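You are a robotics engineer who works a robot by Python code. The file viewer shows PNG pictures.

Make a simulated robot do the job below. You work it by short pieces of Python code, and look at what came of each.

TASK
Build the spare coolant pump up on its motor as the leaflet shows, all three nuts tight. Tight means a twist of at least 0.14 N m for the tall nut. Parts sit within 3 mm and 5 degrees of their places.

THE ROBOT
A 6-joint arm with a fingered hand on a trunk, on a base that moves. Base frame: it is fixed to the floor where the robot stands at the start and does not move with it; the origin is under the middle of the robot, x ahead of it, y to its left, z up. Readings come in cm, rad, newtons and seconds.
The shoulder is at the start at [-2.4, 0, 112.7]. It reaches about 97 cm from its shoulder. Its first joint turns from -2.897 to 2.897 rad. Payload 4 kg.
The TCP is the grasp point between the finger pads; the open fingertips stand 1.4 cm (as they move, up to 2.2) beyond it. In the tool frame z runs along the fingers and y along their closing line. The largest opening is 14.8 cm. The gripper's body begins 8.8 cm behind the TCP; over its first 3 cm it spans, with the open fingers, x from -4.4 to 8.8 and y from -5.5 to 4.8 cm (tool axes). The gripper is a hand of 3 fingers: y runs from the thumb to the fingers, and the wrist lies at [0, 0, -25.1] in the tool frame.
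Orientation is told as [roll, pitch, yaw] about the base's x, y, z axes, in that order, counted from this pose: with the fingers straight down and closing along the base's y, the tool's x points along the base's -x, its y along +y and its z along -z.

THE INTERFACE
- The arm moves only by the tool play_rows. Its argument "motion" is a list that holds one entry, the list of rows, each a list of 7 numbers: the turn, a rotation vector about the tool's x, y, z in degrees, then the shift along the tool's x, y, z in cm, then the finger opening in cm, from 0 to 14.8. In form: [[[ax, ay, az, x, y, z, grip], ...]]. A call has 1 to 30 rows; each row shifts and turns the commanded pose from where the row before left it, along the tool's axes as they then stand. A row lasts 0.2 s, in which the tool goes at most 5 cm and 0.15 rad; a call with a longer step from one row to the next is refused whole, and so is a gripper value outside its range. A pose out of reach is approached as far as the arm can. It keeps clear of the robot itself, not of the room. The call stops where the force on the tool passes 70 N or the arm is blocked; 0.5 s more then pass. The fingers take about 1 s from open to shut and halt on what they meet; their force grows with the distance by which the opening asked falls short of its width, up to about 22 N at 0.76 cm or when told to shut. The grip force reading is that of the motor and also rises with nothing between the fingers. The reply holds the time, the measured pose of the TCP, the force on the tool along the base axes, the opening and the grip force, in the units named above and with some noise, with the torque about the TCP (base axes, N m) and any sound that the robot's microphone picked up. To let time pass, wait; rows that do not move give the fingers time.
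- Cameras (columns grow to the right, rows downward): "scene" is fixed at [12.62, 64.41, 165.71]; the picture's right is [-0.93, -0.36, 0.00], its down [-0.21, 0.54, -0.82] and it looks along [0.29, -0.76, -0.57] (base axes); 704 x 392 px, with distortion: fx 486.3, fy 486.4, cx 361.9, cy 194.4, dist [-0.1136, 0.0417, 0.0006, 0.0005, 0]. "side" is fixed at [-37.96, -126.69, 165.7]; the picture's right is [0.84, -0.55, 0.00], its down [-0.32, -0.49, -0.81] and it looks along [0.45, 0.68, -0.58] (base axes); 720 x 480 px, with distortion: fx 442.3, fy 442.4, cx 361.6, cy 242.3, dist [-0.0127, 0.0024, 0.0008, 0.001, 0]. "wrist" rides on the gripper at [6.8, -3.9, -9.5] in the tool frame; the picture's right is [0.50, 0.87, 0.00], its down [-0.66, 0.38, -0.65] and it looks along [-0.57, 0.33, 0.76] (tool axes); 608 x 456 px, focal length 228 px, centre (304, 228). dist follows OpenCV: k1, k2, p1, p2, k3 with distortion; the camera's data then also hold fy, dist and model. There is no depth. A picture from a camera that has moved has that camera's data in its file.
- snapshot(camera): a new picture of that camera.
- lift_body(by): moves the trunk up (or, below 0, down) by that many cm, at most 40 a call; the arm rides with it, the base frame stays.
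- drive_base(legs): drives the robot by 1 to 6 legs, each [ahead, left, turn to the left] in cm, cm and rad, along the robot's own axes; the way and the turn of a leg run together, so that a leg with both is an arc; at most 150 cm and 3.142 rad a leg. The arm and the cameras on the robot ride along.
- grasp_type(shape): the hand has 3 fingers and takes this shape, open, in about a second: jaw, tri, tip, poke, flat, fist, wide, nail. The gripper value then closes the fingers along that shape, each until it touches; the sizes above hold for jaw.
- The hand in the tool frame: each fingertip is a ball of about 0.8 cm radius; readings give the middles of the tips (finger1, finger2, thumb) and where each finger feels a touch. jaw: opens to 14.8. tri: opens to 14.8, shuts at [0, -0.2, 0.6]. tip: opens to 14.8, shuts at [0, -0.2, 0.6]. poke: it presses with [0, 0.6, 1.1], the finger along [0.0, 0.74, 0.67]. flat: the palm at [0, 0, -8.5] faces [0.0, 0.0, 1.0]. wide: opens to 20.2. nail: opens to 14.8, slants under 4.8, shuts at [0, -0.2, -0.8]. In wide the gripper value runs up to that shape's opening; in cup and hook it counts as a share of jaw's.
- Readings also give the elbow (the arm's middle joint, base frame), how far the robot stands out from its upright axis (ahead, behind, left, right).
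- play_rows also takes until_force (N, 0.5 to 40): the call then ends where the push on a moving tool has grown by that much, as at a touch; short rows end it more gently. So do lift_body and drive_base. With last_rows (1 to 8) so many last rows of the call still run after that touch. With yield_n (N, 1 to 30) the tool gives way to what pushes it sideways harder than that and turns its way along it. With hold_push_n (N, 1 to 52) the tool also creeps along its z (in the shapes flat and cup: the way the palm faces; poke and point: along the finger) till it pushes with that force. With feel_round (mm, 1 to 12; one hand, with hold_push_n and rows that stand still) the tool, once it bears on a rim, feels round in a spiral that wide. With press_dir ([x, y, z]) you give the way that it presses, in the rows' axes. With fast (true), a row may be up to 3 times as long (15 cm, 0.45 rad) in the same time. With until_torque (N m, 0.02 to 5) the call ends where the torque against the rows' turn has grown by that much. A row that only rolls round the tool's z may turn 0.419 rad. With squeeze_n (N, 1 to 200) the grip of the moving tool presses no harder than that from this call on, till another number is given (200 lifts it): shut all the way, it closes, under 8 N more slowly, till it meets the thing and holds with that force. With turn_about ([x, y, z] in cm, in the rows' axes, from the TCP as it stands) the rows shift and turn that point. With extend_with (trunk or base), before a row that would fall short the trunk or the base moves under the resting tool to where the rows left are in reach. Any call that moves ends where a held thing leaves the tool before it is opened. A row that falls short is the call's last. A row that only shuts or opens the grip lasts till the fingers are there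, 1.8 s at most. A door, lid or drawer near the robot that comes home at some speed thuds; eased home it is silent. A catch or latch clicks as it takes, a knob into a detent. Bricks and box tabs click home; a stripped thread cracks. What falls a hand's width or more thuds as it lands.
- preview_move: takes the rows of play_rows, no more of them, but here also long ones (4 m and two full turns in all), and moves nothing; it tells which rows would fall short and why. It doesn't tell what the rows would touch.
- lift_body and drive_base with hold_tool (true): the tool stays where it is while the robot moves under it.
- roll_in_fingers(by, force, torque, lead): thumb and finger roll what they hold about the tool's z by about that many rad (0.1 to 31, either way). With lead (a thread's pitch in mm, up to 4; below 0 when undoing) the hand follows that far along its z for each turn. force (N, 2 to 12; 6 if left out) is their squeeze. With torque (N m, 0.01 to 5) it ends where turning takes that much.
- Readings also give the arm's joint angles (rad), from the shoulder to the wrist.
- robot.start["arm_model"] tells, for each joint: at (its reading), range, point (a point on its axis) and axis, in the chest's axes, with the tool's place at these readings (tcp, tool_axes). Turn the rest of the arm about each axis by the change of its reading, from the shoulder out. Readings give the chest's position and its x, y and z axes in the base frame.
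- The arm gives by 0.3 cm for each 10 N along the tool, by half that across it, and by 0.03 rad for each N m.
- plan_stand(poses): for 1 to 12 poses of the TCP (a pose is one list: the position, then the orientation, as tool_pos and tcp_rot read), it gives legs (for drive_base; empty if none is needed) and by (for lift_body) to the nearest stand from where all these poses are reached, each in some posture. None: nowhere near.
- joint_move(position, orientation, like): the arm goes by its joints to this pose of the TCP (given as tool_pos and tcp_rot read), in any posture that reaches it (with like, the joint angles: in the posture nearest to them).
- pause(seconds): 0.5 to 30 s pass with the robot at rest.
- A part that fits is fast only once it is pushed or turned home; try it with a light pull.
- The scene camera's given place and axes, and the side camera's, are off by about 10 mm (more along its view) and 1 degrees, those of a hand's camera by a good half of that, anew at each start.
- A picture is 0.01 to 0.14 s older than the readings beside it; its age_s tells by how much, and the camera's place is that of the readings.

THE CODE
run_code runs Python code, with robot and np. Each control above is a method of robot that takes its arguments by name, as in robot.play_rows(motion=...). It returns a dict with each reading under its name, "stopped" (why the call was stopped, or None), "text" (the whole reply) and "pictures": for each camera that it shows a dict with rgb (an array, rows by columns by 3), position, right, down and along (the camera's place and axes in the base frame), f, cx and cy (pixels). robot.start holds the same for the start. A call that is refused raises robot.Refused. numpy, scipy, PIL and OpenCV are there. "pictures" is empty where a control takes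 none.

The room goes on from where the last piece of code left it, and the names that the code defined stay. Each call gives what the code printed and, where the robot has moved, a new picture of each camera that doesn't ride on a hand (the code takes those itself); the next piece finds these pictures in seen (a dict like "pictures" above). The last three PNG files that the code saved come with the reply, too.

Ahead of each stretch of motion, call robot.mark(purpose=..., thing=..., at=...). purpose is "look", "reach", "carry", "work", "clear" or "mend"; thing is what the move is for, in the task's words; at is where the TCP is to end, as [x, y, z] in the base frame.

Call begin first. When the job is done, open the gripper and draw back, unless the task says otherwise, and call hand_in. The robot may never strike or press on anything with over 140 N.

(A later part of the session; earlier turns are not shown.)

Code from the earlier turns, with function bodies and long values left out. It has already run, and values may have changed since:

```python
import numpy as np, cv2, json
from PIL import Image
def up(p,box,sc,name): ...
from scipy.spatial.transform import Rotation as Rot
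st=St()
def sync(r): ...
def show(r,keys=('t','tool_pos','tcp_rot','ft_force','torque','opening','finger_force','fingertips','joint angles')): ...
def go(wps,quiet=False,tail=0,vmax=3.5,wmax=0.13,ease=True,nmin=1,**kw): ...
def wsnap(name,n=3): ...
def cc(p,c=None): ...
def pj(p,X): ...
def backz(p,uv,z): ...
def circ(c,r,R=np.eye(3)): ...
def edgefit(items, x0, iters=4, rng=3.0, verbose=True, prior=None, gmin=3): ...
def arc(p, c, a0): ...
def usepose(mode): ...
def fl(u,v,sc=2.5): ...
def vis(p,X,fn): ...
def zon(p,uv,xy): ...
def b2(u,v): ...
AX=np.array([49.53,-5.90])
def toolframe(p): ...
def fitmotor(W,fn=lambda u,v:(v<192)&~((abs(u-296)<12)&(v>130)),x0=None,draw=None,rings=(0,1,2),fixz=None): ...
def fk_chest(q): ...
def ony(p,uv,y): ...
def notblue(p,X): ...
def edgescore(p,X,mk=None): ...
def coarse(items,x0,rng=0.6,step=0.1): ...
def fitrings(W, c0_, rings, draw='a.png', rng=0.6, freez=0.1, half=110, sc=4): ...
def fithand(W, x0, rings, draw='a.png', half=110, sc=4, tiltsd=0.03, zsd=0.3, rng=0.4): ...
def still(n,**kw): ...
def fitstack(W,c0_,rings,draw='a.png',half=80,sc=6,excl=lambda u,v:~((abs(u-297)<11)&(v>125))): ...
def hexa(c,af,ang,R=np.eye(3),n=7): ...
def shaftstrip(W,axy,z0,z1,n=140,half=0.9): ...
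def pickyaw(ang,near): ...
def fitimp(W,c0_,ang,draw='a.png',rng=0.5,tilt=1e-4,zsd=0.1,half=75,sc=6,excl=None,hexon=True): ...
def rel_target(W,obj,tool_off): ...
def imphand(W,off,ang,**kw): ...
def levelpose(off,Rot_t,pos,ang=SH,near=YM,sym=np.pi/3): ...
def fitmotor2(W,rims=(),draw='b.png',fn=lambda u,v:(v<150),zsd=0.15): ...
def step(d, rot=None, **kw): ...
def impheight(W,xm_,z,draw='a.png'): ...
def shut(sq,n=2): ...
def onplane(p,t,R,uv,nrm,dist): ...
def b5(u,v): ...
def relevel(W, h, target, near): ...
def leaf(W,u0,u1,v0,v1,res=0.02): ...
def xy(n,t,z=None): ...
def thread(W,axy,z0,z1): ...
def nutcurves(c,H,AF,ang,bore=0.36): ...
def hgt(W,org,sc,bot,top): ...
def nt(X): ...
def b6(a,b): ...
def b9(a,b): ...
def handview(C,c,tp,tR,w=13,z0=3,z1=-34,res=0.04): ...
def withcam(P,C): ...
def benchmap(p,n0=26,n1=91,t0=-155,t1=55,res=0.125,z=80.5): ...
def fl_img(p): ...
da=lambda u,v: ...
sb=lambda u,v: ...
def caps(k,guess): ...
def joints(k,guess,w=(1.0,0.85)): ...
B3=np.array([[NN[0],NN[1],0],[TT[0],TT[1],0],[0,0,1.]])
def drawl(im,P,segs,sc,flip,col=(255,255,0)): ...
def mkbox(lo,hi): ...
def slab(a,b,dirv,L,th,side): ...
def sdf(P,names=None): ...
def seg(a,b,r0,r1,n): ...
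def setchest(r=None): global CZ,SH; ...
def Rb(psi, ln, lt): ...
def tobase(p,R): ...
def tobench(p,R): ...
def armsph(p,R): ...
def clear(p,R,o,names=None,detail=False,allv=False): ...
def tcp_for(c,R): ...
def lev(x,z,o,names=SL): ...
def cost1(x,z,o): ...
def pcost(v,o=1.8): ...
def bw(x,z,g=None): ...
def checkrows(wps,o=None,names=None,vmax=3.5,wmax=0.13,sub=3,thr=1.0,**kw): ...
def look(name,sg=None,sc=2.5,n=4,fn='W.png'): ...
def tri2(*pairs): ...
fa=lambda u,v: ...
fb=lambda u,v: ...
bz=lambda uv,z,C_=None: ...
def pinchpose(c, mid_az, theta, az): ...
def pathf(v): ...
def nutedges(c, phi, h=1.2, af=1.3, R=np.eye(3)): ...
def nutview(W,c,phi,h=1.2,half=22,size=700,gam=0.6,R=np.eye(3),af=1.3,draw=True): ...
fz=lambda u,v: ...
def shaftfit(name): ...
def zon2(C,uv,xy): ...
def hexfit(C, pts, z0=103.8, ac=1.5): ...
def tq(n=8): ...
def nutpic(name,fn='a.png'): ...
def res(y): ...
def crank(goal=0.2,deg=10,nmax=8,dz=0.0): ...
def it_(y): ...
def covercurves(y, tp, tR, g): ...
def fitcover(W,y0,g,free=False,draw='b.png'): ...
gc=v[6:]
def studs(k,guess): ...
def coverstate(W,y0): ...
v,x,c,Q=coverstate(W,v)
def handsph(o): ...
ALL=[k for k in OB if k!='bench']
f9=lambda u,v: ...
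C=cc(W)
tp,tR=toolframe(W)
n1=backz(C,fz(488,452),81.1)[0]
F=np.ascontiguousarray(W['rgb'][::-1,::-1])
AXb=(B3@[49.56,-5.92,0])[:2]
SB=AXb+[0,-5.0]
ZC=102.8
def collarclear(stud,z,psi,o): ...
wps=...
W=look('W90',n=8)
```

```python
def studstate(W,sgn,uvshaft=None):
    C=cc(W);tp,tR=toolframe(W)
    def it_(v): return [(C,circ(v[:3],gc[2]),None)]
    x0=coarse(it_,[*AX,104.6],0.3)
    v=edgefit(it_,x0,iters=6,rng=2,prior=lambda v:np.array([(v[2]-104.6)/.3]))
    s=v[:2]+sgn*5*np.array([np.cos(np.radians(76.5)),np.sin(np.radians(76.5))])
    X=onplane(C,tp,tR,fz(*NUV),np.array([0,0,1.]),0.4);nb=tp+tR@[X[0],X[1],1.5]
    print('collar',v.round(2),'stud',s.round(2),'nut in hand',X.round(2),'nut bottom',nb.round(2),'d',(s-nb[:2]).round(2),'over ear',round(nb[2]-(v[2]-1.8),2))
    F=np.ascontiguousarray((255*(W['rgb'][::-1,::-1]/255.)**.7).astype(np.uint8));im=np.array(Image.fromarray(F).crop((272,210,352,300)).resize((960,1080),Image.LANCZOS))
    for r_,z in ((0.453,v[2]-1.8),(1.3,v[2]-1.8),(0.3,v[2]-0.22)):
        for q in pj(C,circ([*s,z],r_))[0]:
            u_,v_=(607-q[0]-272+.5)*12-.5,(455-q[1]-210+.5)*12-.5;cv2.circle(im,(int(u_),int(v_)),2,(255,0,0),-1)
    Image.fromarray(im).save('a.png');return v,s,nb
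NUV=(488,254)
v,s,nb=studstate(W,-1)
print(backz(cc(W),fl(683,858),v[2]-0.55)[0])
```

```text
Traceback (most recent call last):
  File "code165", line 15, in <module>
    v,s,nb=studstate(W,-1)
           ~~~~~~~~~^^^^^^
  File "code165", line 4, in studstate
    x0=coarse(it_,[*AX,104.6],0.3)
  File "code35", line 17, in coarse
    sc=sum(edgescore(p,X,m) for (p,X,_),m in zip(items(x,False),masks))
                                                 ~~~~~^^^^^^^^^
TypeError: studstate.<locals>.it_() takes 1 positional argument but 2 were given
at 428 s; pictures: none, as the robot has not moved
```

```python
def studstate(W,sgn):
    C=cc(W);tp,tR=toolframe(W)
    def it_(v,mask=True): 
        X=circ(v[:3],gc[2]);return [(C,X,np.ones(len(X),bool))]
    x0=coarse(it_,[*AX,104.6],0.3)
    v=edgefit(it_,x0,iters=6,rng=2,prior=lambda v:np.array([(v[2]-104.6)/.3]))
    s=v[:2]+sgn*5*np.array([np.cos(np.radians(76.5)),np.sin(np.radians(76.5))])
    X=onplane(C,tp,tR,fz(*NUV),np.array([0,0,1.]),0.4);nb=tp+tR@[X[0],X[1],1.5]
    print('collar',v.round(2),'stud',s.round(2),'nut in hand',X.round(2),'nut bottom',nb.round(2),'d',(s-nb[:2]).round(2),'over ear',round(nb[2]-(v[2]-1.8),2))
    F=np.ascontiguousarray((255*(W['rgb'][::-1,::-1]/255.)**.7).astype(np.uint8));im=np.array(Image.fromarray(F).crop((272,210,352,300)).resize((960,1080),Image.LANCZOS))
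    for r_,z in ((0.453,v[2]-1.8),(1.3,v[2]-1.8),(0.3,v[2]-0.22)):
        for q in pj(C,circ([*s,z],r_))[0]:
            u_,v_=(607-q[0]-272+.5)*12-.5,(455-q[1]-210+.5)*12-.5;cv2.circle(im,(int(u_),int(v_)),2,(255,0,0),-1)
    Image.fromarray(im).save('a.png');return v,s,nb
v,s,nb=studstate(W,-1)
print(backz(cc(W),fl(683,858),v[2]-0.55)[0])
```

```text
fit [49.663, -5.865, 104.74] n 41 med 0.097
collar [ 49.66  -5.86 104.74] stud [ 48.5  -10.73] nut in hand [0.07 0.02 0.4 ] nut bottom [ 48.45 -10.75 104.96] d [0.04 0.02] over ear 2.02
[ 49.63  -5.83 104.19]
at 428 s; pictures: a.png
```

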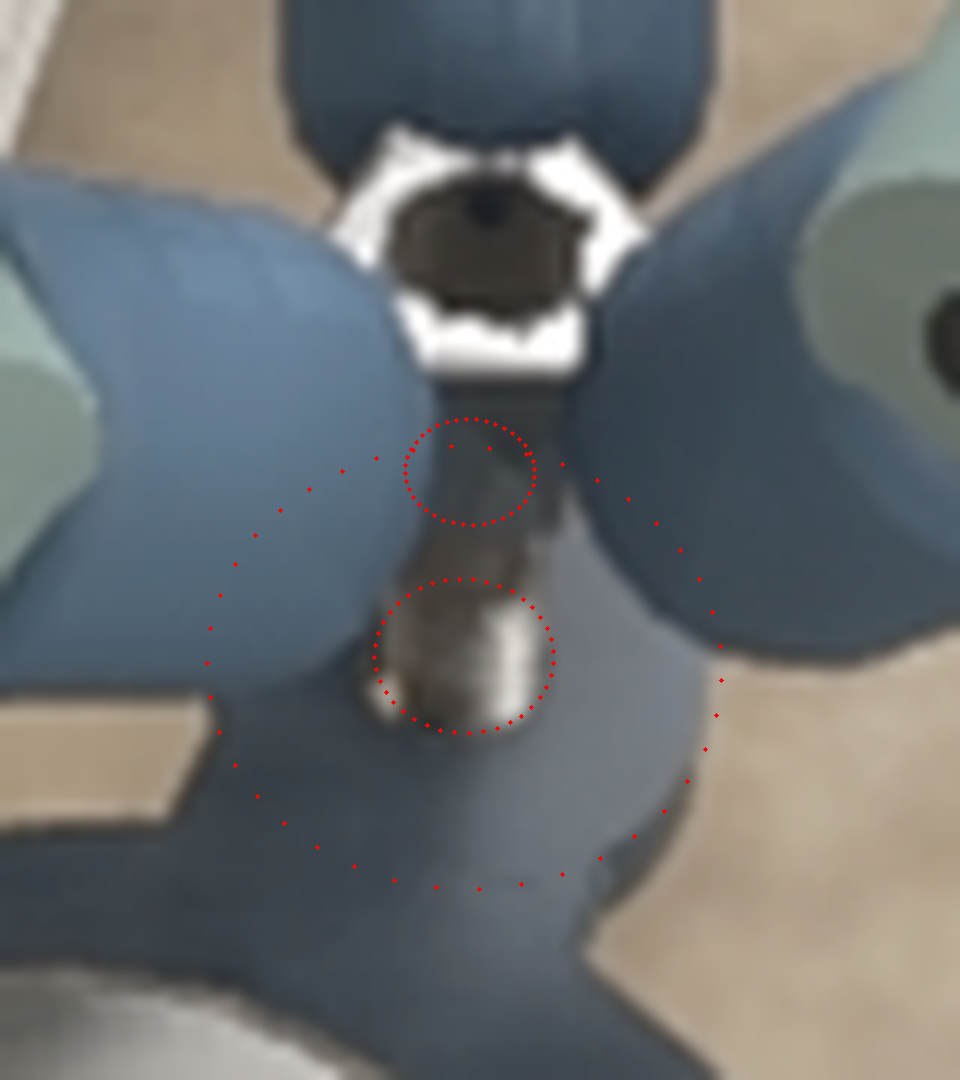

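```python
p0=st.p.copy()
r=go([(p0+[0.08,0.04,-0.25],None,0),(p0+[0.08,0.04,-2.1],None,0)],vmax=0.2,ease=False,until_force=2.5)
W=wsnap('W91',8);usepose('pic');v,s,nb=studstate(W,-1)
```

```text
stopped: stopped in row 5: the force on the tool changed by as much as was asked; the commanded pose now lies on the row's line, as far along as the tool got | t=429.0 tool_pos=[48.49, -10.66, 106.05] tcp_rot=[0.006, -0.001, -1.972] ft_force=[-0.5, -0.4, 0.6] torque=[-0.03, 0.03, -0.02] opening=0.9 finger_force=7.1 fingertips=[[1.04, 0.64, 0.51], [-1.02, 0.7, 0.53], [0.04, -1.25, 0.59]] joint angles=[-0.581, 0.122, 0.0, 1.962, -0.094, 0.949, 0.791]
    ['touch: [[0.63, 0.29, 0.42], [-0.57, 0.29, 0.65], [-0.06, -0.6, 0.6]]', "joints allow a turn about the tool's z of: [2.094, -3.665]", 'stops so far: 1', "stopped in row 5: the force on the tool changed by as much as was asked; the commanded pose now lies on the row's line, as far along as the tool got"]
fit [49.741, -5.909, 104.774] n 41 med 0.098
collar [ 49.74  -5.91 104.77] stud [ 48.57 -10.77] nut in hand [0.07 0.02 0.4 ] nut bottom [ 48.67 -10.75 104.6 ] d [-0.1  -0.02] over ear 1.62
at 429 s; pictures: scene, side, a.png
```

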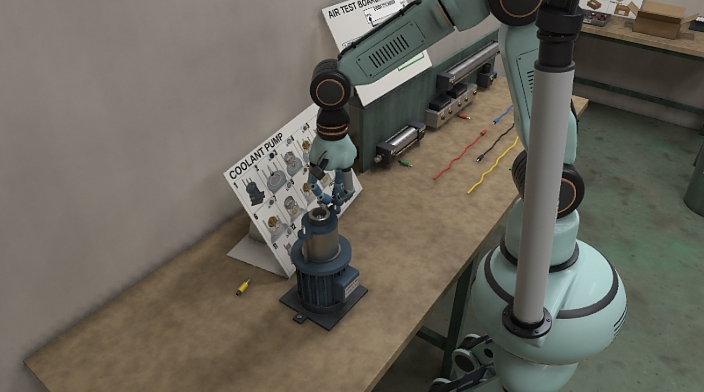

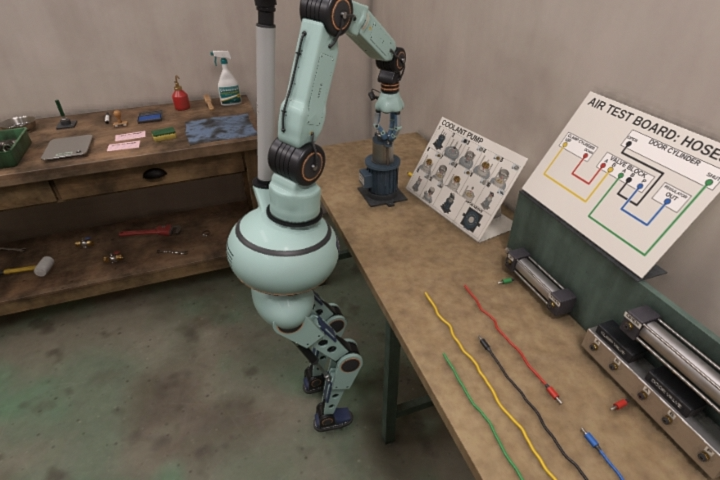

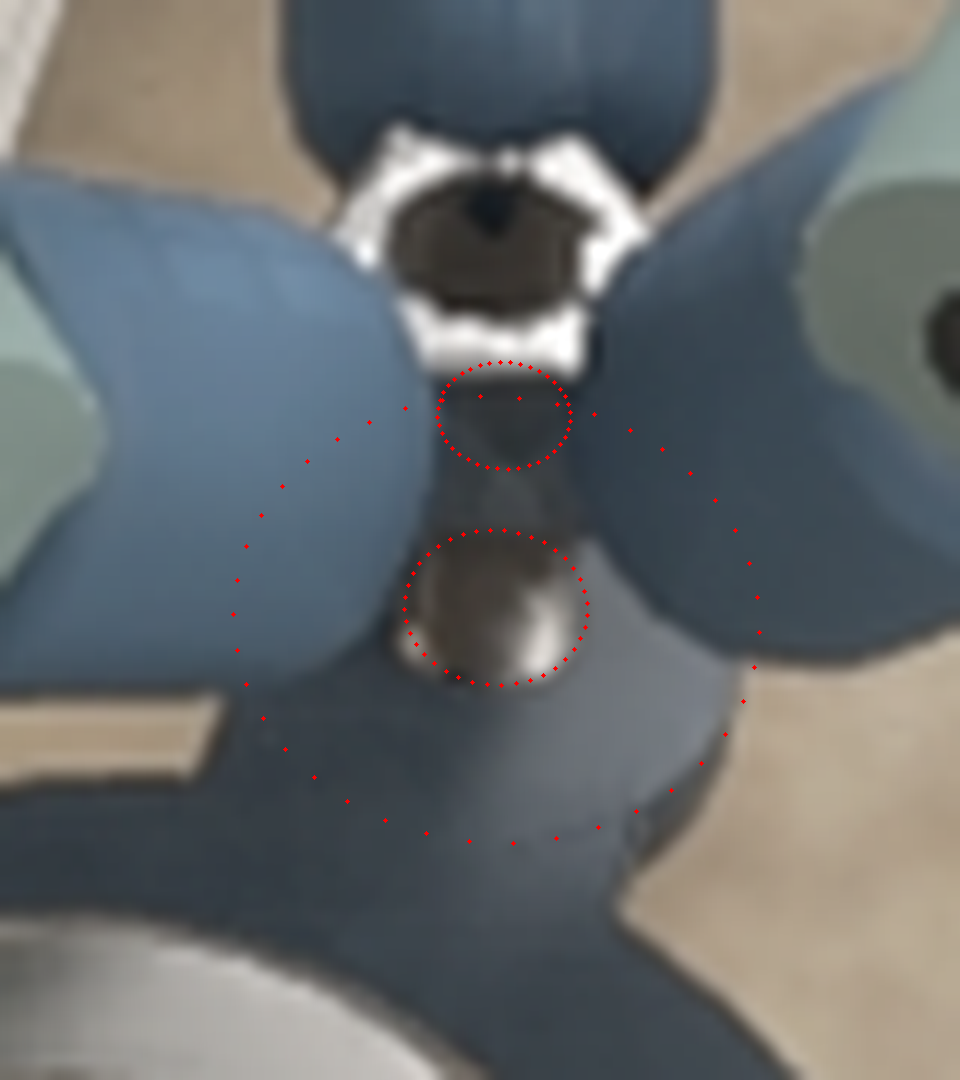

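```python
r=go([(st.p+[-0.12,0.02,0.0],None,0)],nmin=2,tail=1)
W=wsnap('W92',8);usepose('pic');v,s,nb=studstate(W,-1)
p0=st.p.copy()
r=go([(p0+[0,0,-1.5],None,0)],vmax=0.15,ease=False,until_force=3)
W=wsnap('W93',8);usepose('pic');v,s,nb=studstate(W,-1)
```

```text
stopped: None | t=429.7 tool_pos=[48.47, -10.66, 106.0] tcp_rot=[0.006, -0.001, -1.972] ft_force=[-1.4, 0.1, 0.7] torque=[-0.02, 0.03, -0.02] opening=0.9 finger_force=6.5 fingertips=[[1.04, 0.64, 0.51], [-1.02, 0.7, 0.53], [0.04, -1.25, 0.59]] joint angles=[-0.581, 0.122, 0.0, 1.963, -0.094, 0.948, 0.791]
    ['touch: [[0.71, 0.37, 0.56], [-0.62, 0.32, 0.59], [0.08, -0.62, 0.5]]', "joints allow a turn about the tool's z of: [2.094, -3.665]", 'stops so far: 1']
fit [49.721, -5.918, 104.759] n 41 med 0.102
collar [ 49.72  -5.92 104.76] stud [ 48.55 -10.78] nut in hand [0.07 0.02 0.4 ] nut bottom [ 48.64 -10.76 104.55] d [-0.09 -0.02] over ear 1.59
stopped: stopped in row 9: the force on the tool changed by as much as was asked; the commanded pose now lies on the row's line, as far along as the tool got | t=432.0 tool_pos=[48.41, -10.69, 105.01] tcp_rot=[0.005, -0.001, -1.972] ft_force=[-3.3, -1.2, 1.0] torque=[0.0, 0.04, -0.01] opening=0.9 finger_force=7.0 fingertips=[[1.04, 0.64, 0.51], [-1.08, 0.47, 0.48], [0.04, -1.25, 0.59]] joint angles=[-0.578, 0.138, 0.0, 1.977, -0.094, 0.918, 0.791]
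    ['touch: [[0.62, 0.32, 0.54], [-0.58, 0.32, 0.46], [-0.05, -0.61, 0.61]]', "joints allow a turn about the tool's z of: [2.094, -3.665]", 'stops so far: 1', "stopped in row 9: the force on the tool changed by as much as was asked; the commanded pose now lies on the row's line, as far along as the tool got"]
fit [49.477, -5.972, 104.672] n 41 med 0.094
collar [ 49.48  -5.97 104.67] stud [ 48.31 -10.83] nut in hand [0.07 0.02 0.4 ] nut bottom [ 48.37 -10.84 103.37] d [-0.06  0.01] over ear 0.49
at 432 s; pictures: scene, side, a.png
```

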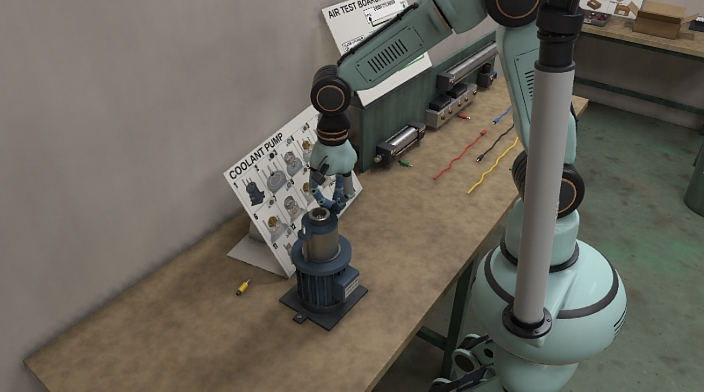

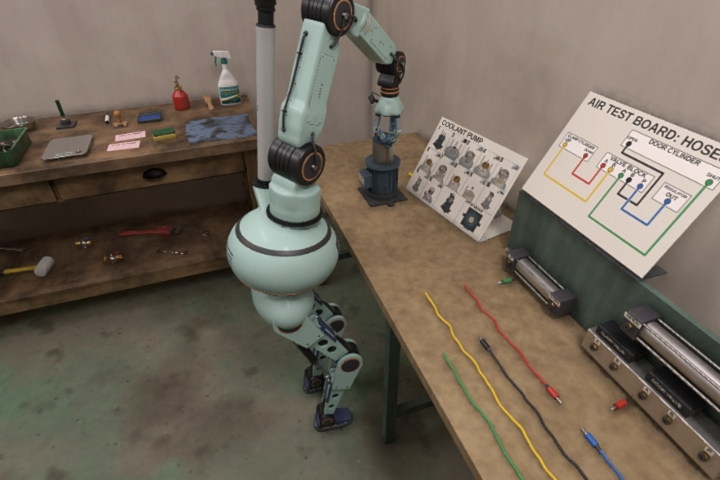

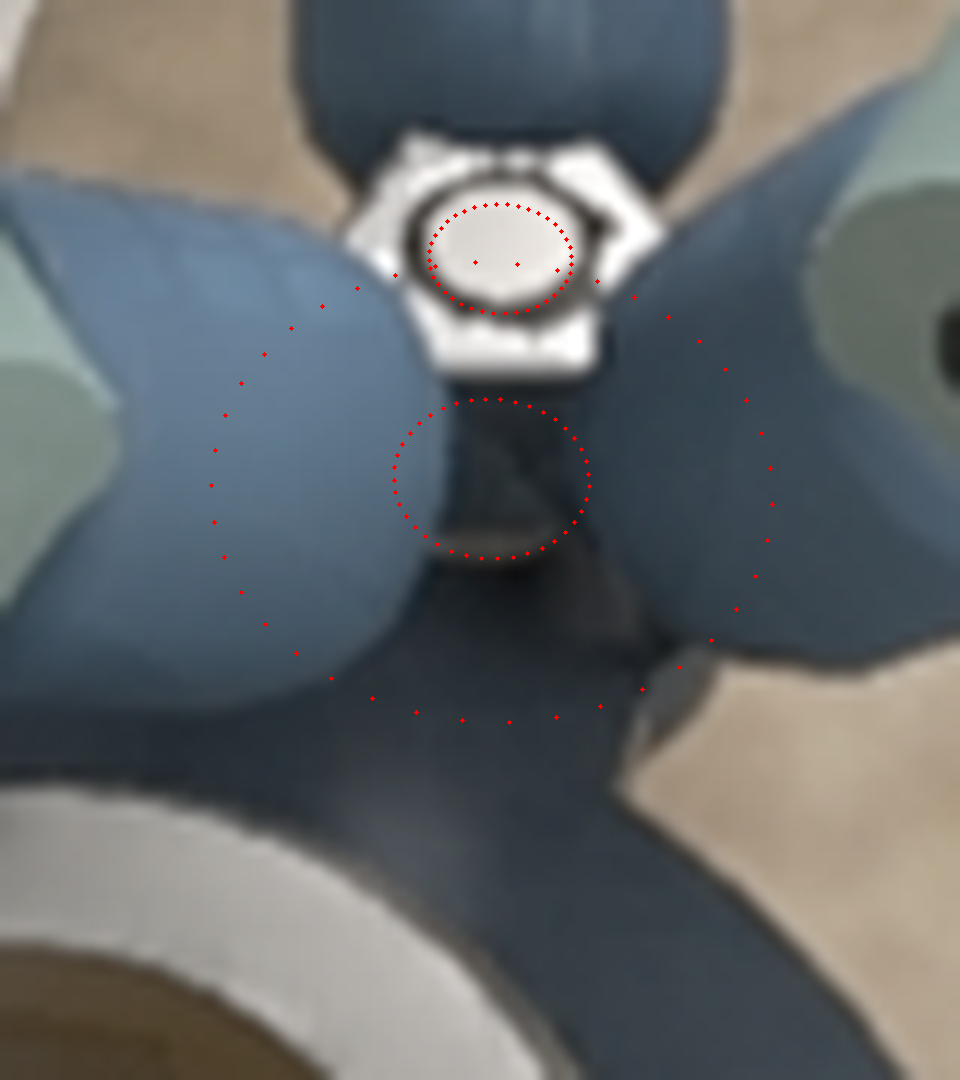

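```python
robot.mark(purpose='work',thing='second nut',at=[48.4,-10.75,104.4])
def rowd(d,g):  # a row that shifts by d (base frame), tool upright at the stroke's start or end
    return [0,0,0,*[float(a) for a in d],float(g)]
def stroke(deg=120,sink=0.042,sq=5,guard=0.12,back=True,fix=(0,0)):
    r=robot.play_rows(motion=[[[0,0,deg/5,0,0,0,0]]*5],until_torque=guard,squeeze_n=sq);sync(r)
    print('turn',r['t'],r['tool_pos'],'yaw',round(np.degrees(r['tcp_rot'][2])),'F',r['ft_force'],'T',r['torque'][2],'touch',r.get('touch'),(r['stopped'] or '')[:70])
    if r['stopped'] or not back: return r
    return regrip(deg,sink,sq,fix)
def regrip(deg,sink,sq,fix=(0,0),close=True):
    n=int(np.ceil(deg/24));R2=st.R@Rot.from_euler('z',-deg,degrees=True).as_matrix();d=R2.T@np.array([fix[0],fix[1],0])
    rows=[[0,0,0,0,0,0,2.1],[0,0,0,0,0,-1.0,2.1]]+[[0,0,-deg/n,0,0,0,2.1]]*n+[[0,0,0,float(d[0]),float(d[1]),1.0+sink,2.1],[0,0,0,0,0,0,2.1]]+([[0,0,0,0,0,0,0]]*2 if close else [])
    r=robot.play_rows(motion=[rows],squeeze_n=sq);sync(r);st.grip=0 if close else 2.1
    print('grip',r['t'],r['tool_pos'],'yaw',round(np.degrees(r['tcp_rot'][2])),'F',r.get('mean force'),'T',r['torque'][2],'touch',r.get('touch'),(r['stopped'] or '')[:70])
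    return r
d=st.R.T@np.array([-0.07,-0.03,-0.06]);r=robot.play_rows(motion=[[rowd(d,0)]]);sync(r)
r=stroke()
W=wsnap('W94',8);usepose('pic');v,s,nb=studstate(W,-1)
```

```text
turn 433.6 [48.43, -10.64, 105.0] yaw 127 F [0.6, 1.0, 0.0] T 0.02 touch [[0.58, 0.3, 0.64], [-0.62, 0.28, 0.66], [0.02, -0.52, 0.6]] 
grip 437.3 [48.4, -10.73, 104.99] yaw -113 F [-0.3, 0.08, 0.08] T -0.01 touch [[0.59, 0.4, 0.55], [-0.45, 0.28, 0.63], [-0.06, -0.68, 0.59]] 
fit [49.647, -5.905, 104.729] n 41 med 0.098
collar [ 49.65  -5.91 104.73] stud [ 48.48 -10.77] nut in hand [0.07 0.02 0.4 ] nut bottom [ 48.53 -10.81 103.37] d [-0.05  0.05] over ear 0.44
at 437 s; pictures: scene, side, a.png
```

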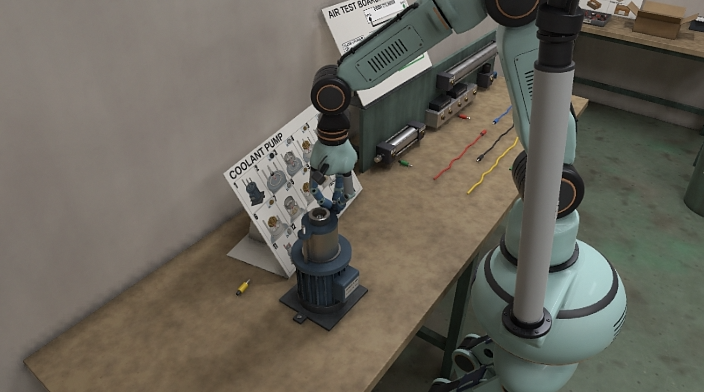

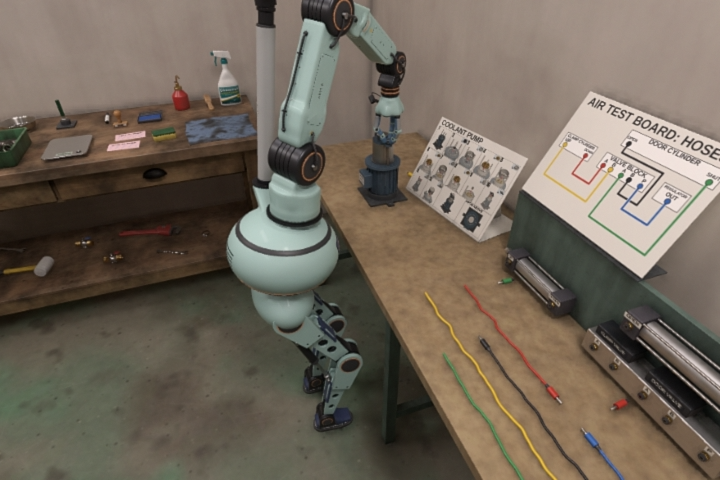

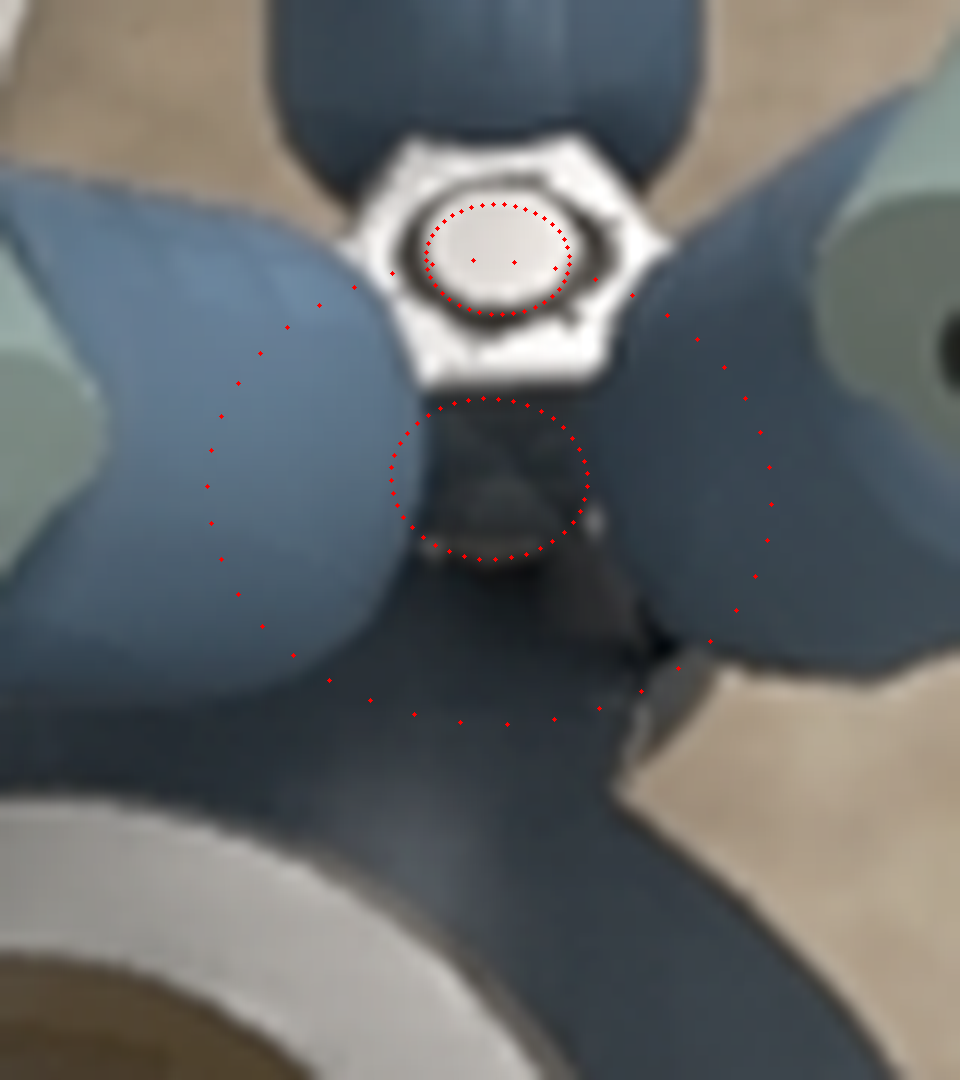

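```python
for i in range(7):
    r=stroke(sink=0.042+(0.08 if i==0 else 0))
    if r['stopped']: break
W=wsnap('W95',8);usepose('pic');v,s,nb=studstate(W,-1)
```

```text
turn 438.7 [48.41, -10.65, 104.86] yaw 127 F [-0.1, 0.8, 0.8] T 0.0 touch [[0.58, 0.46, 0.6], [-0.49, 0.23, 0.55], [-0.03, -0.68, 0.59]] 
grip 442.5 [48.44, -10.71, 104.71] yaw -113 F [-0.46, -0.03, 0.27] T 0.02 touch [[0.6, 0.4, 0.65], [-0.5, 0.3, 0.64], [-0.01, -0.67, 0.57]] 
turn 444.4 [48.37, -10.66, 104.62] yaw 127 F [-0.6, 0.5, 0.5] T 0.02 touch [[0.64, 0.42, 0.58], [-0.54, 0.29, 0.75], [-0.04, -0.61, 0.62]] 
grip 448.2 [48.29, -10.75, 104.8] yaw -113 F [0.02, -0.33, 0.14] T 0.0 touch [[0.55, 0.4, 0.62], [-0.5, 0.33, 0.56], [0.12, -0.63, 0.58]] 
turn 449.7 [48.43, -10.68, 104.78] yaw 127 F [-0.2, -0.4, 0.8] T 0.05 touch [[0.62, 0.24, 0.61], [-0.6, 0.18, 0.59], [0.08, -0.71, 0.48]] 
grip 453.4 [48.37, -10.78, 104.68] yaw -113 F [0.28, -0.14, 0.11] T -0.01 touch [[0.58, 0.42, 0.64], [-0.55, 0.25, 0.55], [0.06, -0.57, 0.58]] 
turn 454.8 [48.4, -10.61, 104.69] yaw 127 F [0.5, 0.5, 0.3] T 0.01 touch [[0.6, 0.45, 0.6], [-0.6, 0.17, 0.63], [0.05, -0.62, 0.63]] 
grip 459.1 [48.36, -10.62, 104.73] yaw -113 F [0.52, -0.4, 0.3] T 0.05 touch [[0.55, 0.39, 0.57], [-0.57, 0.3, 0.69], [-0.02, -0.54, 0.52]] 
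turn 460.5 [48.42, -10.62, 104.72] yaw 127 F [-0.1, 0.2, -0.9] T -0.01 touch [[0.58, 0.32, 0.64], [-0.55, 0.24, 0.72], [0.09, -0.58, 0.63]] 
grip 464.4 [48.28, -10.63, 104.63] yaw -113 F [-0.03, 0.4, 0.27] T 0.02 touch [[0.61, 0.43, 0.65], [-0.54, 0.27, 0.56], [0.1, -0.61, 0.56]] 
turn 465.9 [48.26, -10.63, 104.54] yaw 126 F [2.4, 1.2, 0.7] T -0.01 touch [[0.66, 0.33, 0.57], [-0.59, 0.22, 0.51], [0.07, -0.61, 0.6]] 
grip 469.8 [48.21, -10.6, 104.57] yaw -113 F [-0.1, -0.04, 0.02] T -0.01 touch [[0.49, 0.37, 0.59], [-0.68, 0.26, 0.48], [0.08, -0.63, 0.43]] 
turn 471.3 [48.25, -10.64, 104.54] yaw 127 F [1.9, -1.5, -0.3] T 0.0 touch [[0.59, 0.35, 0.63], [-0.57, 0.24, 0.47], [0.15, -0.65, 0.65]] 
grip 475.4 [48.38, -10.58, 104.51] yaw -113 F [0.56, 0.24, 0.59] T 0.01 touch [[0.55, 0.39, 0.84], [-0.7, 0.32, 0.68], [0.07, -0.61, 0.61]] 
fit [49.638, -5.884, 104.725] n 41 med 0.098
collar [ 49.64  -5.88 104.72] stud [ 48.47 -10.75] nut in hand [0.07 0.02 0.4 ] nut bottom [ 48.46 -10.68 102.99] d [ 0.02 -0.07] over ear 0.06
at 475 s; pictures: scene, side, a.png
```

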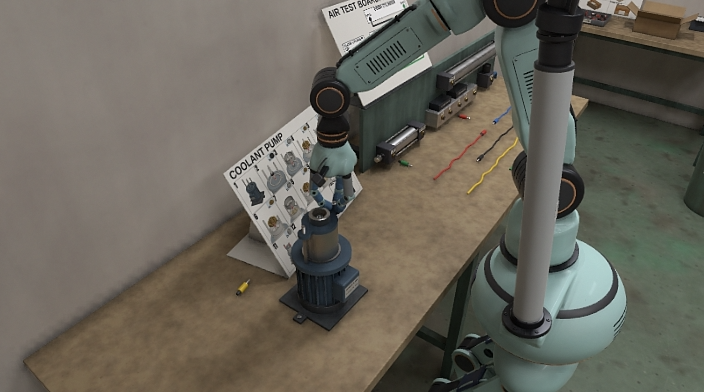

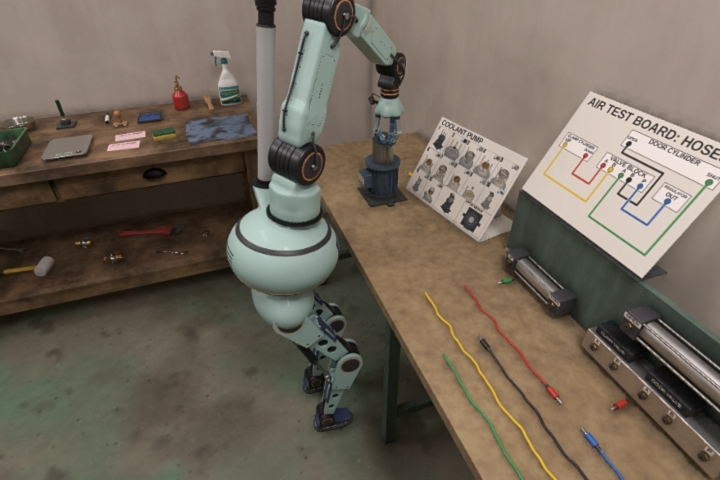

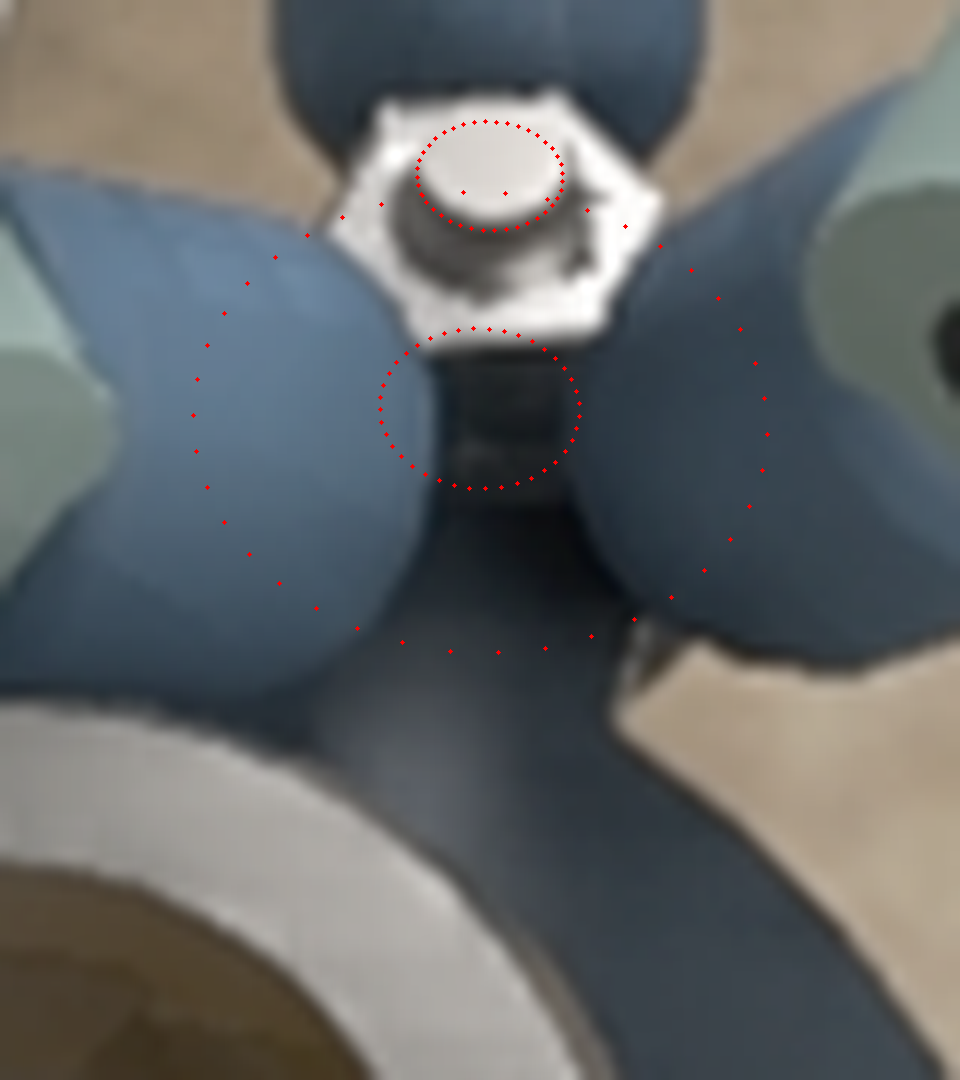

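```python
for i in range(6):
    r=stroke(sink=-0.04 if i==0 else 0,sq=8,guard=0.09,back=False)
    if r['stopped'] or r['torque'][2]>0.06: break
    r=regrip(120,-0.04 if i==0 else 0,8)
W=wsnap('W96',8);usepose('pic');F=np.ascontiguousarray((255*(W['rgb'][::-1,::-1]/255.)**.7).astype(np.uint8));up(F,(272,210,352,300),12,'a.png');show(r)
```

```text
turn 477.1 [48.43, -10.7, 104.41] yaw 127 F [3.3, 0.2, -0.4] T 0.05 touch [[0.63, 0.42, 0.69], [-0.61, 0.3, 0.48], [0.11, -0.65, 0.69]] 
grip 480.8 [48.33, -10.59, 104.59] yaw -113 F [0.62, -0.25, 0.23] T 0.0 touch [[0.54, 0.42, 0.51], [-0.7, 0.35, 0.58], [0.03, -0.64, 0.5]] 
turn 482.2 [48.53, -10.66, 104.69] yaw 127 F [1.2, -0.3, -0.3] T 0.06 touch [[0.54, 0.36, 0.67], [-0.69, 0.29, 0.64], [0.2, -0.61, 0.47]] 
grip 485.9 [48.35, -10.65, 104.72] yaw -114 F [0.41, -0.2, 0.15] T -0.03 touch [[0.63, 0.41, 0.56], [-0.57, 0.27, 0.56], [0.09, -0.55, 0.47]] 
turn 487.3 [48.28, -10.7, 104.59] yaw 127 F [0.0, -0.6, -1.3] T 0.03 touch [[0.6, 0.34, 0.63], [-0.59, 0.31, 0.56], [0.09, -0.54, 0.51]] 
grip 491.0 [48.2, -10.69, 104.61] yaw -113 F [-0.14, -0.28, 0.03] T -0.01 touch [[0.65, 0.41, 0.62], [-0.62, 0.35, 0.6], [0.0, -0.58, 0.47]] 
turn 492.5 [48.22, -10.64, 104.57] yaw 127 F [-0.8, -0.3, -0.4] T 0.01 touch [[0.64, 0.43, 0.56], [-0.71, 0.28, 0.72], [0.09, -0.66, 0.48]] 
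grip 496.3 [48.22, -10.65, 104.64] yaw -113 F [0.43, -0.3, 0.03] T -0.04 touch [[0.66, 0.3, 0.58], [-0.67, 0.29, 0.61], [0.18, -0.58, 0.43]] 
turn 497.8 [48.41, -10.6, 104.65] yaw 127 F [0.0, -0.7, 0.4] T 0.1 touch [[0.72, 0.32, 0.65], [-0.53, 0.41, 0.57], [0.21, -0.81, 0.47]] 
stopped: None | t=497.8 tool_pos=[48.41, -10.6, 104.65] tcp_rot=[0.002, -0.001, 2.216] ft_force=[0.0, -0.7, 0.4] torque=[0.0, 0.01, 0.1] opening=0.92 finger_force=8.0 fingertips=[[1.18, 0.34, 0.57], [-0.85, 0.81, 0.58], [-0.02, -1.17, 0.52]] joint angles=[-0.578, 0.143, 0.0, 1.981, -0.093, 0.911, 2.885]
    ['touch: [[0.72, 0.32, 0.65], [-0.53, 0.41, 0.57], [0.21, -0.81, 0.47]]', "joints allow a turn about the tool's z of: [0.0, -5.76]", 'stops so far: 1']
at 498 s; pictures: scene, side, a.png
```

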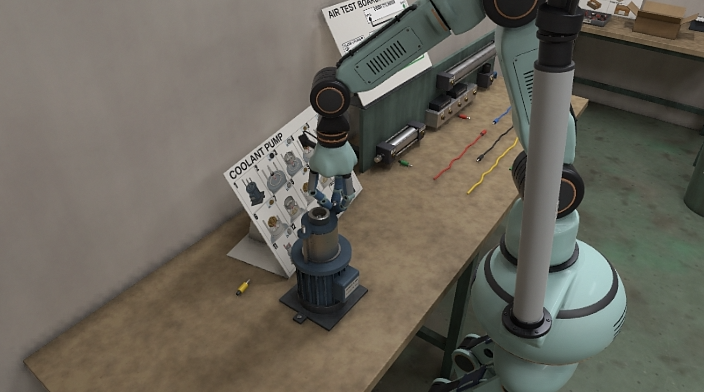

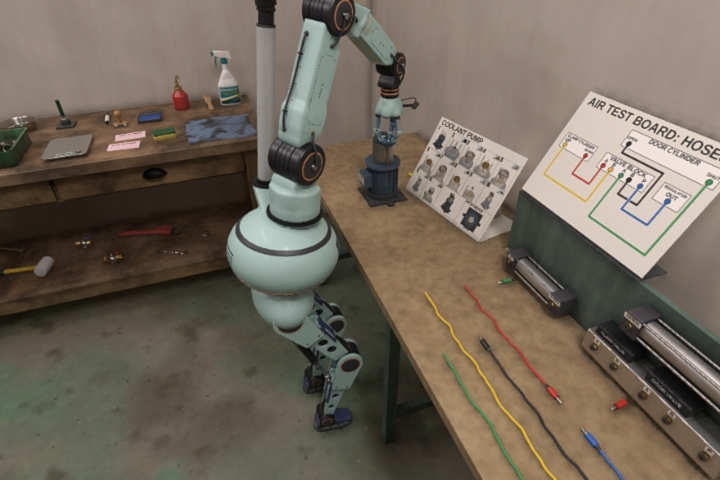

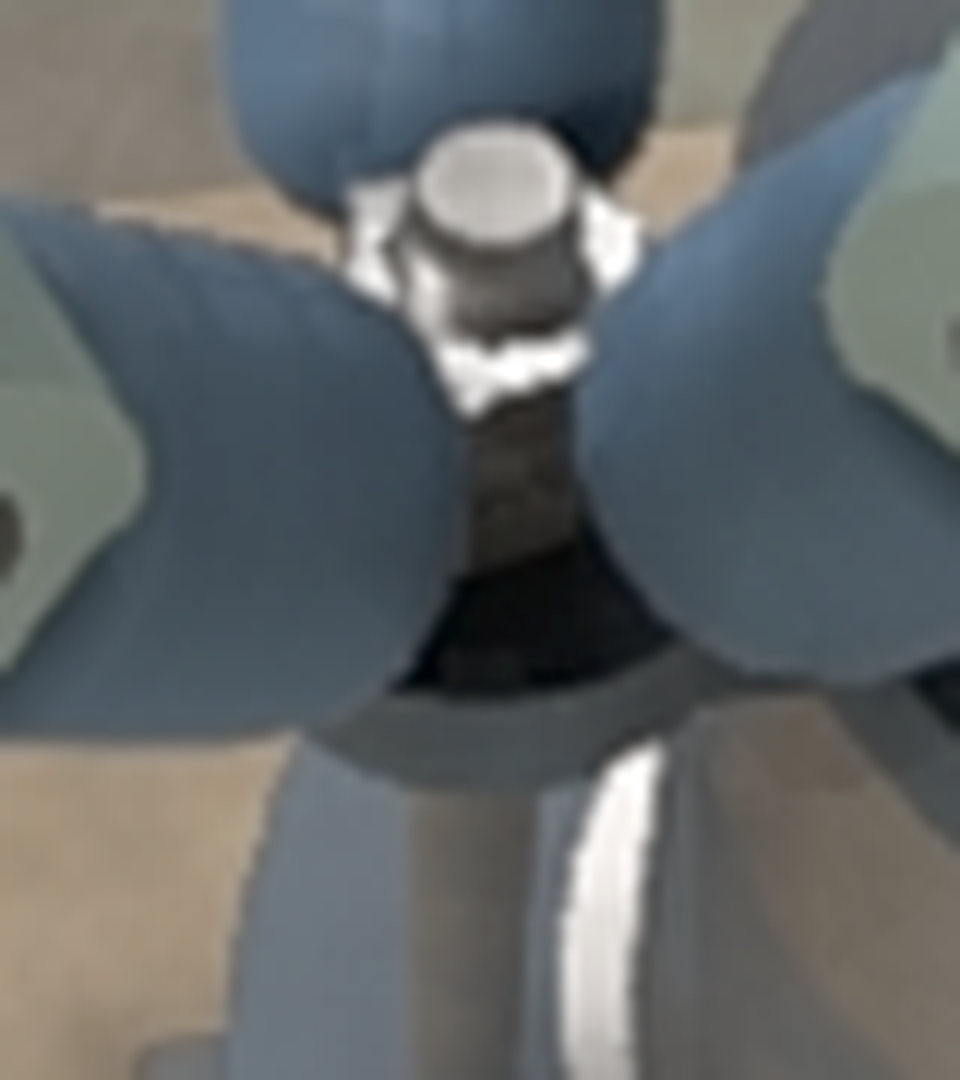

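```python
r=regrip(124,0.17,8,close=False)
W=wsnap('W97',8);usepose('pic');v,s,nb=studstate(W,-1);tp,tR=toolframe(W);print(tp,tp[2]-(v[2]-1.8),r['fingertips'])
```

```text
grip 500.7 [48.4, -10.6, 104.48] yaw -109 F None T 0.02 touch [[1.67, 0.56, 1.43], None, None] 
fit [49.772, -6.022, 104.886] n 41 med 0.114
collar [ 49.77  -6.02 104.89] stud [ 48.6  -10.88] nut in hand [0.07 0.02 0.4 ] nut bottom [ 48.59 -10.69 103.05] d [ 0.01 -0.19] over ear -0.03
[ 48.55 -10.75 104.55] 1.4650294051949544 [[1.64, 0.87, 0.55], [-1.57, 0.92, 0.52], [0.02, -1.92, 0.61]]
at 501 s; pictures: scene, side, a.png
```

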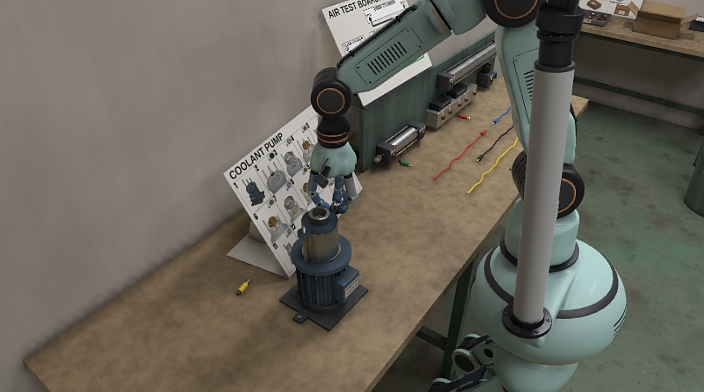

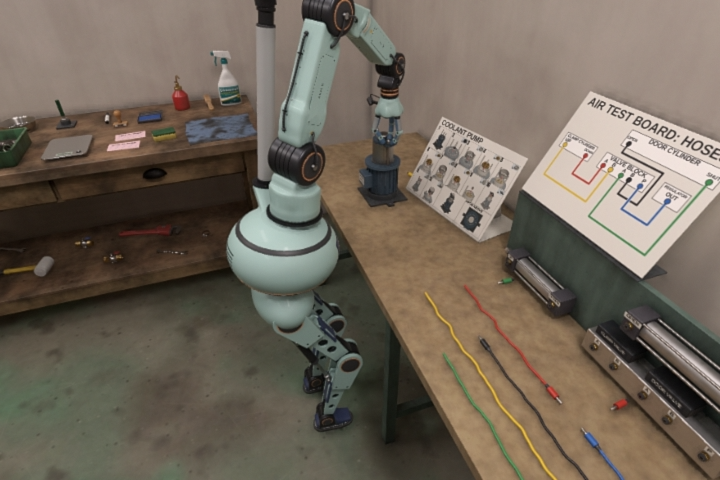

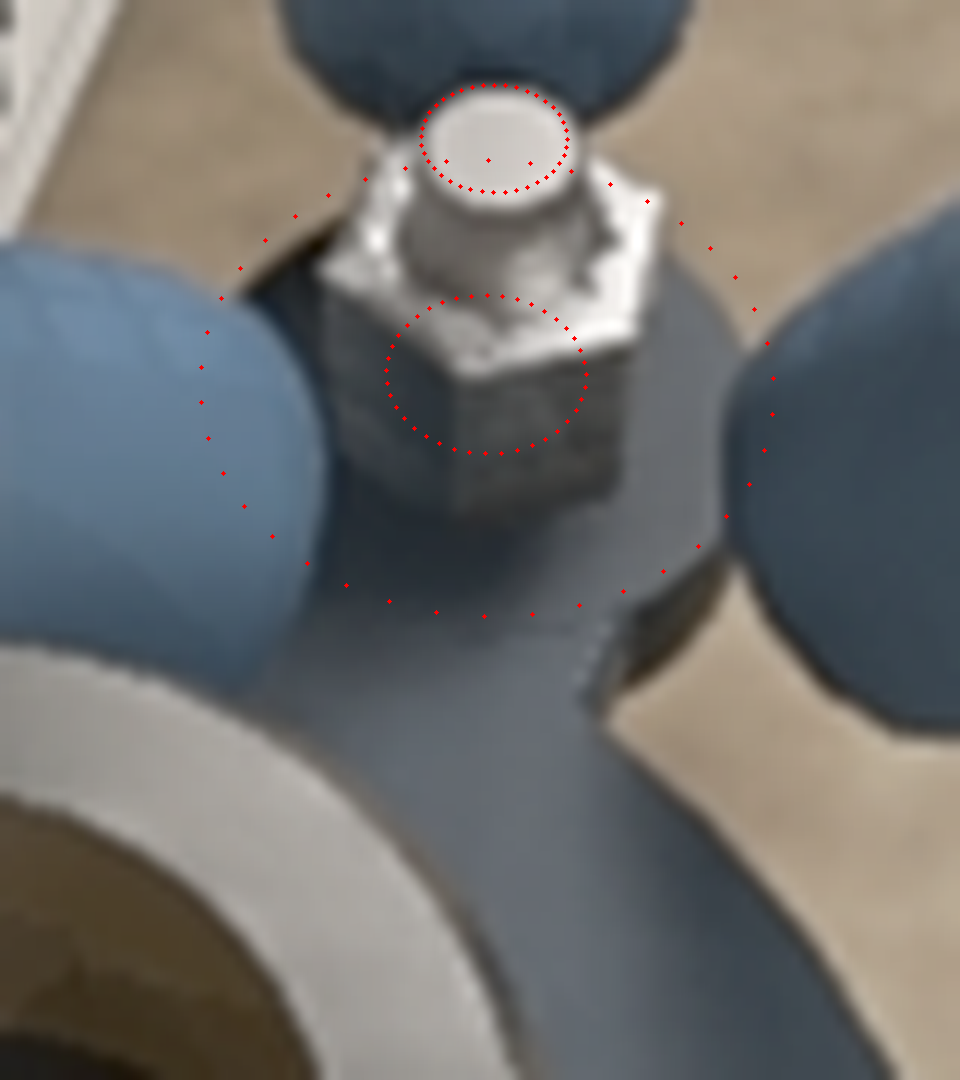

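```python
d=st.R.T@np.array([0.0,-0.08,0.03])
r=robot.play_rows(motion=[[rowd(d,2.1),[0,0,0,0,0,0,0],[0,0,0,0,0,0,0],[0,0,0,0,0,0,0]]],squeeze_n=200);sync(r);show(r);st.grip=0
r=crank(goal=0.22,nmax=5)
W=wsnap('W98',8);usepose('pic');F=np.ascontiguousarray((255*(W['rgb'][::-1,::-1]/255.)**.7).astype(np.uint8));up(F,(272,210,352,300),12,'a.png')
```

```text
stopped: None | t=502.8 tool_pos=[48.3, -10.67, 104.4] tcp_rot=[0.002, -0.004, -1.908] ft_force=[0.8, -0.3, 0.2] torque=[-0.02, -0.01, 0.07] opening=1.09 finger_force=21.8 fingertips=[[1.06, 0.51, 0.47], [-0.86, 0.64, 0.42], [-0.06, -1.11, 0.41]] joint angles=[-0.578, 0.141, 0.0, 1.99, -0.098, 0.902, 0.726]
    ['mean force: [0.59, -1.1, 0.5]', 'touch: [[0.74, 0.44, 0.45], [-0.65, 0.34, 0.49], [0.07, -0.56, 0.38]]', "joints allow a turn about the tool's z of: [2.269, -3.665]", 'stops so far: 1']
504.1 z [48.33, -10.67, 104.39] yaw -119 F [-0.1, -0.1, -0.9] T 0.1 tips [[1.06, 0.51, 0.47], [-0.86, 0.64, 0.42], [0.04, -1.14, 0.53]] touch [[0.62, 0.36, 0.4], [-0.59, 0.32, 0.53], [0.1, -0.7, 0.52]] None
505.1 z [48.32, -10.65, 104.39] yaw -129 F [0.0, 0.4, 1.2] T 0.08 tips [[1.09, 0.55, 0.5], [-1.01, 0.56, 0.62], [0.04, -1.14, 0.53]] touch [[0.58, 0.47, 0.53], [-0.61, 0.19, 0.45], [0.1, -0.74, 0.48]] None
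506.5 z [48.32, -10.75, 104.43] yaw -139 F [-0.9, 0.1, 0.1] T 0.05 tips [[0.96, 0.66, 0.5], [-1.01, 0.54, 0.62], [0.04, -1.14, 0.53]] touch [[0.59, 0.4, 0.45], [-0.57, 0.2, 0.65], [0.01, -0.61, 0.51]] None
507.6 z [48.3, -10.74, 104.43] yaw -149 F [0.1, 0.0, 0.2] T 0.06 tips [[0.96, 0.66, 0.5], [-1.0, 0.6, 0.61], [0.04, -1.14, 0.53]] touch [[0.54, 0.51, 0.52], [-0.6, 0.3, 0.54], [0.17, -0.62, 0.48]] None
509.3 z [48.3, -10.75, 104.44] yaw -159 F [-1.6, 1.9, 0.0] T 0.09 tips [[0.96, 0.66, 0.5], [-0.89, 0.59, 0.65], [0.04, -1.14, 0.53]] touch [[0.67, 0.42, 0.53], [-0.55, 0.3, 0.56], [0.13, -0.74, 0.6]] None
at 509 s; pictures: scene, side, a.png
```

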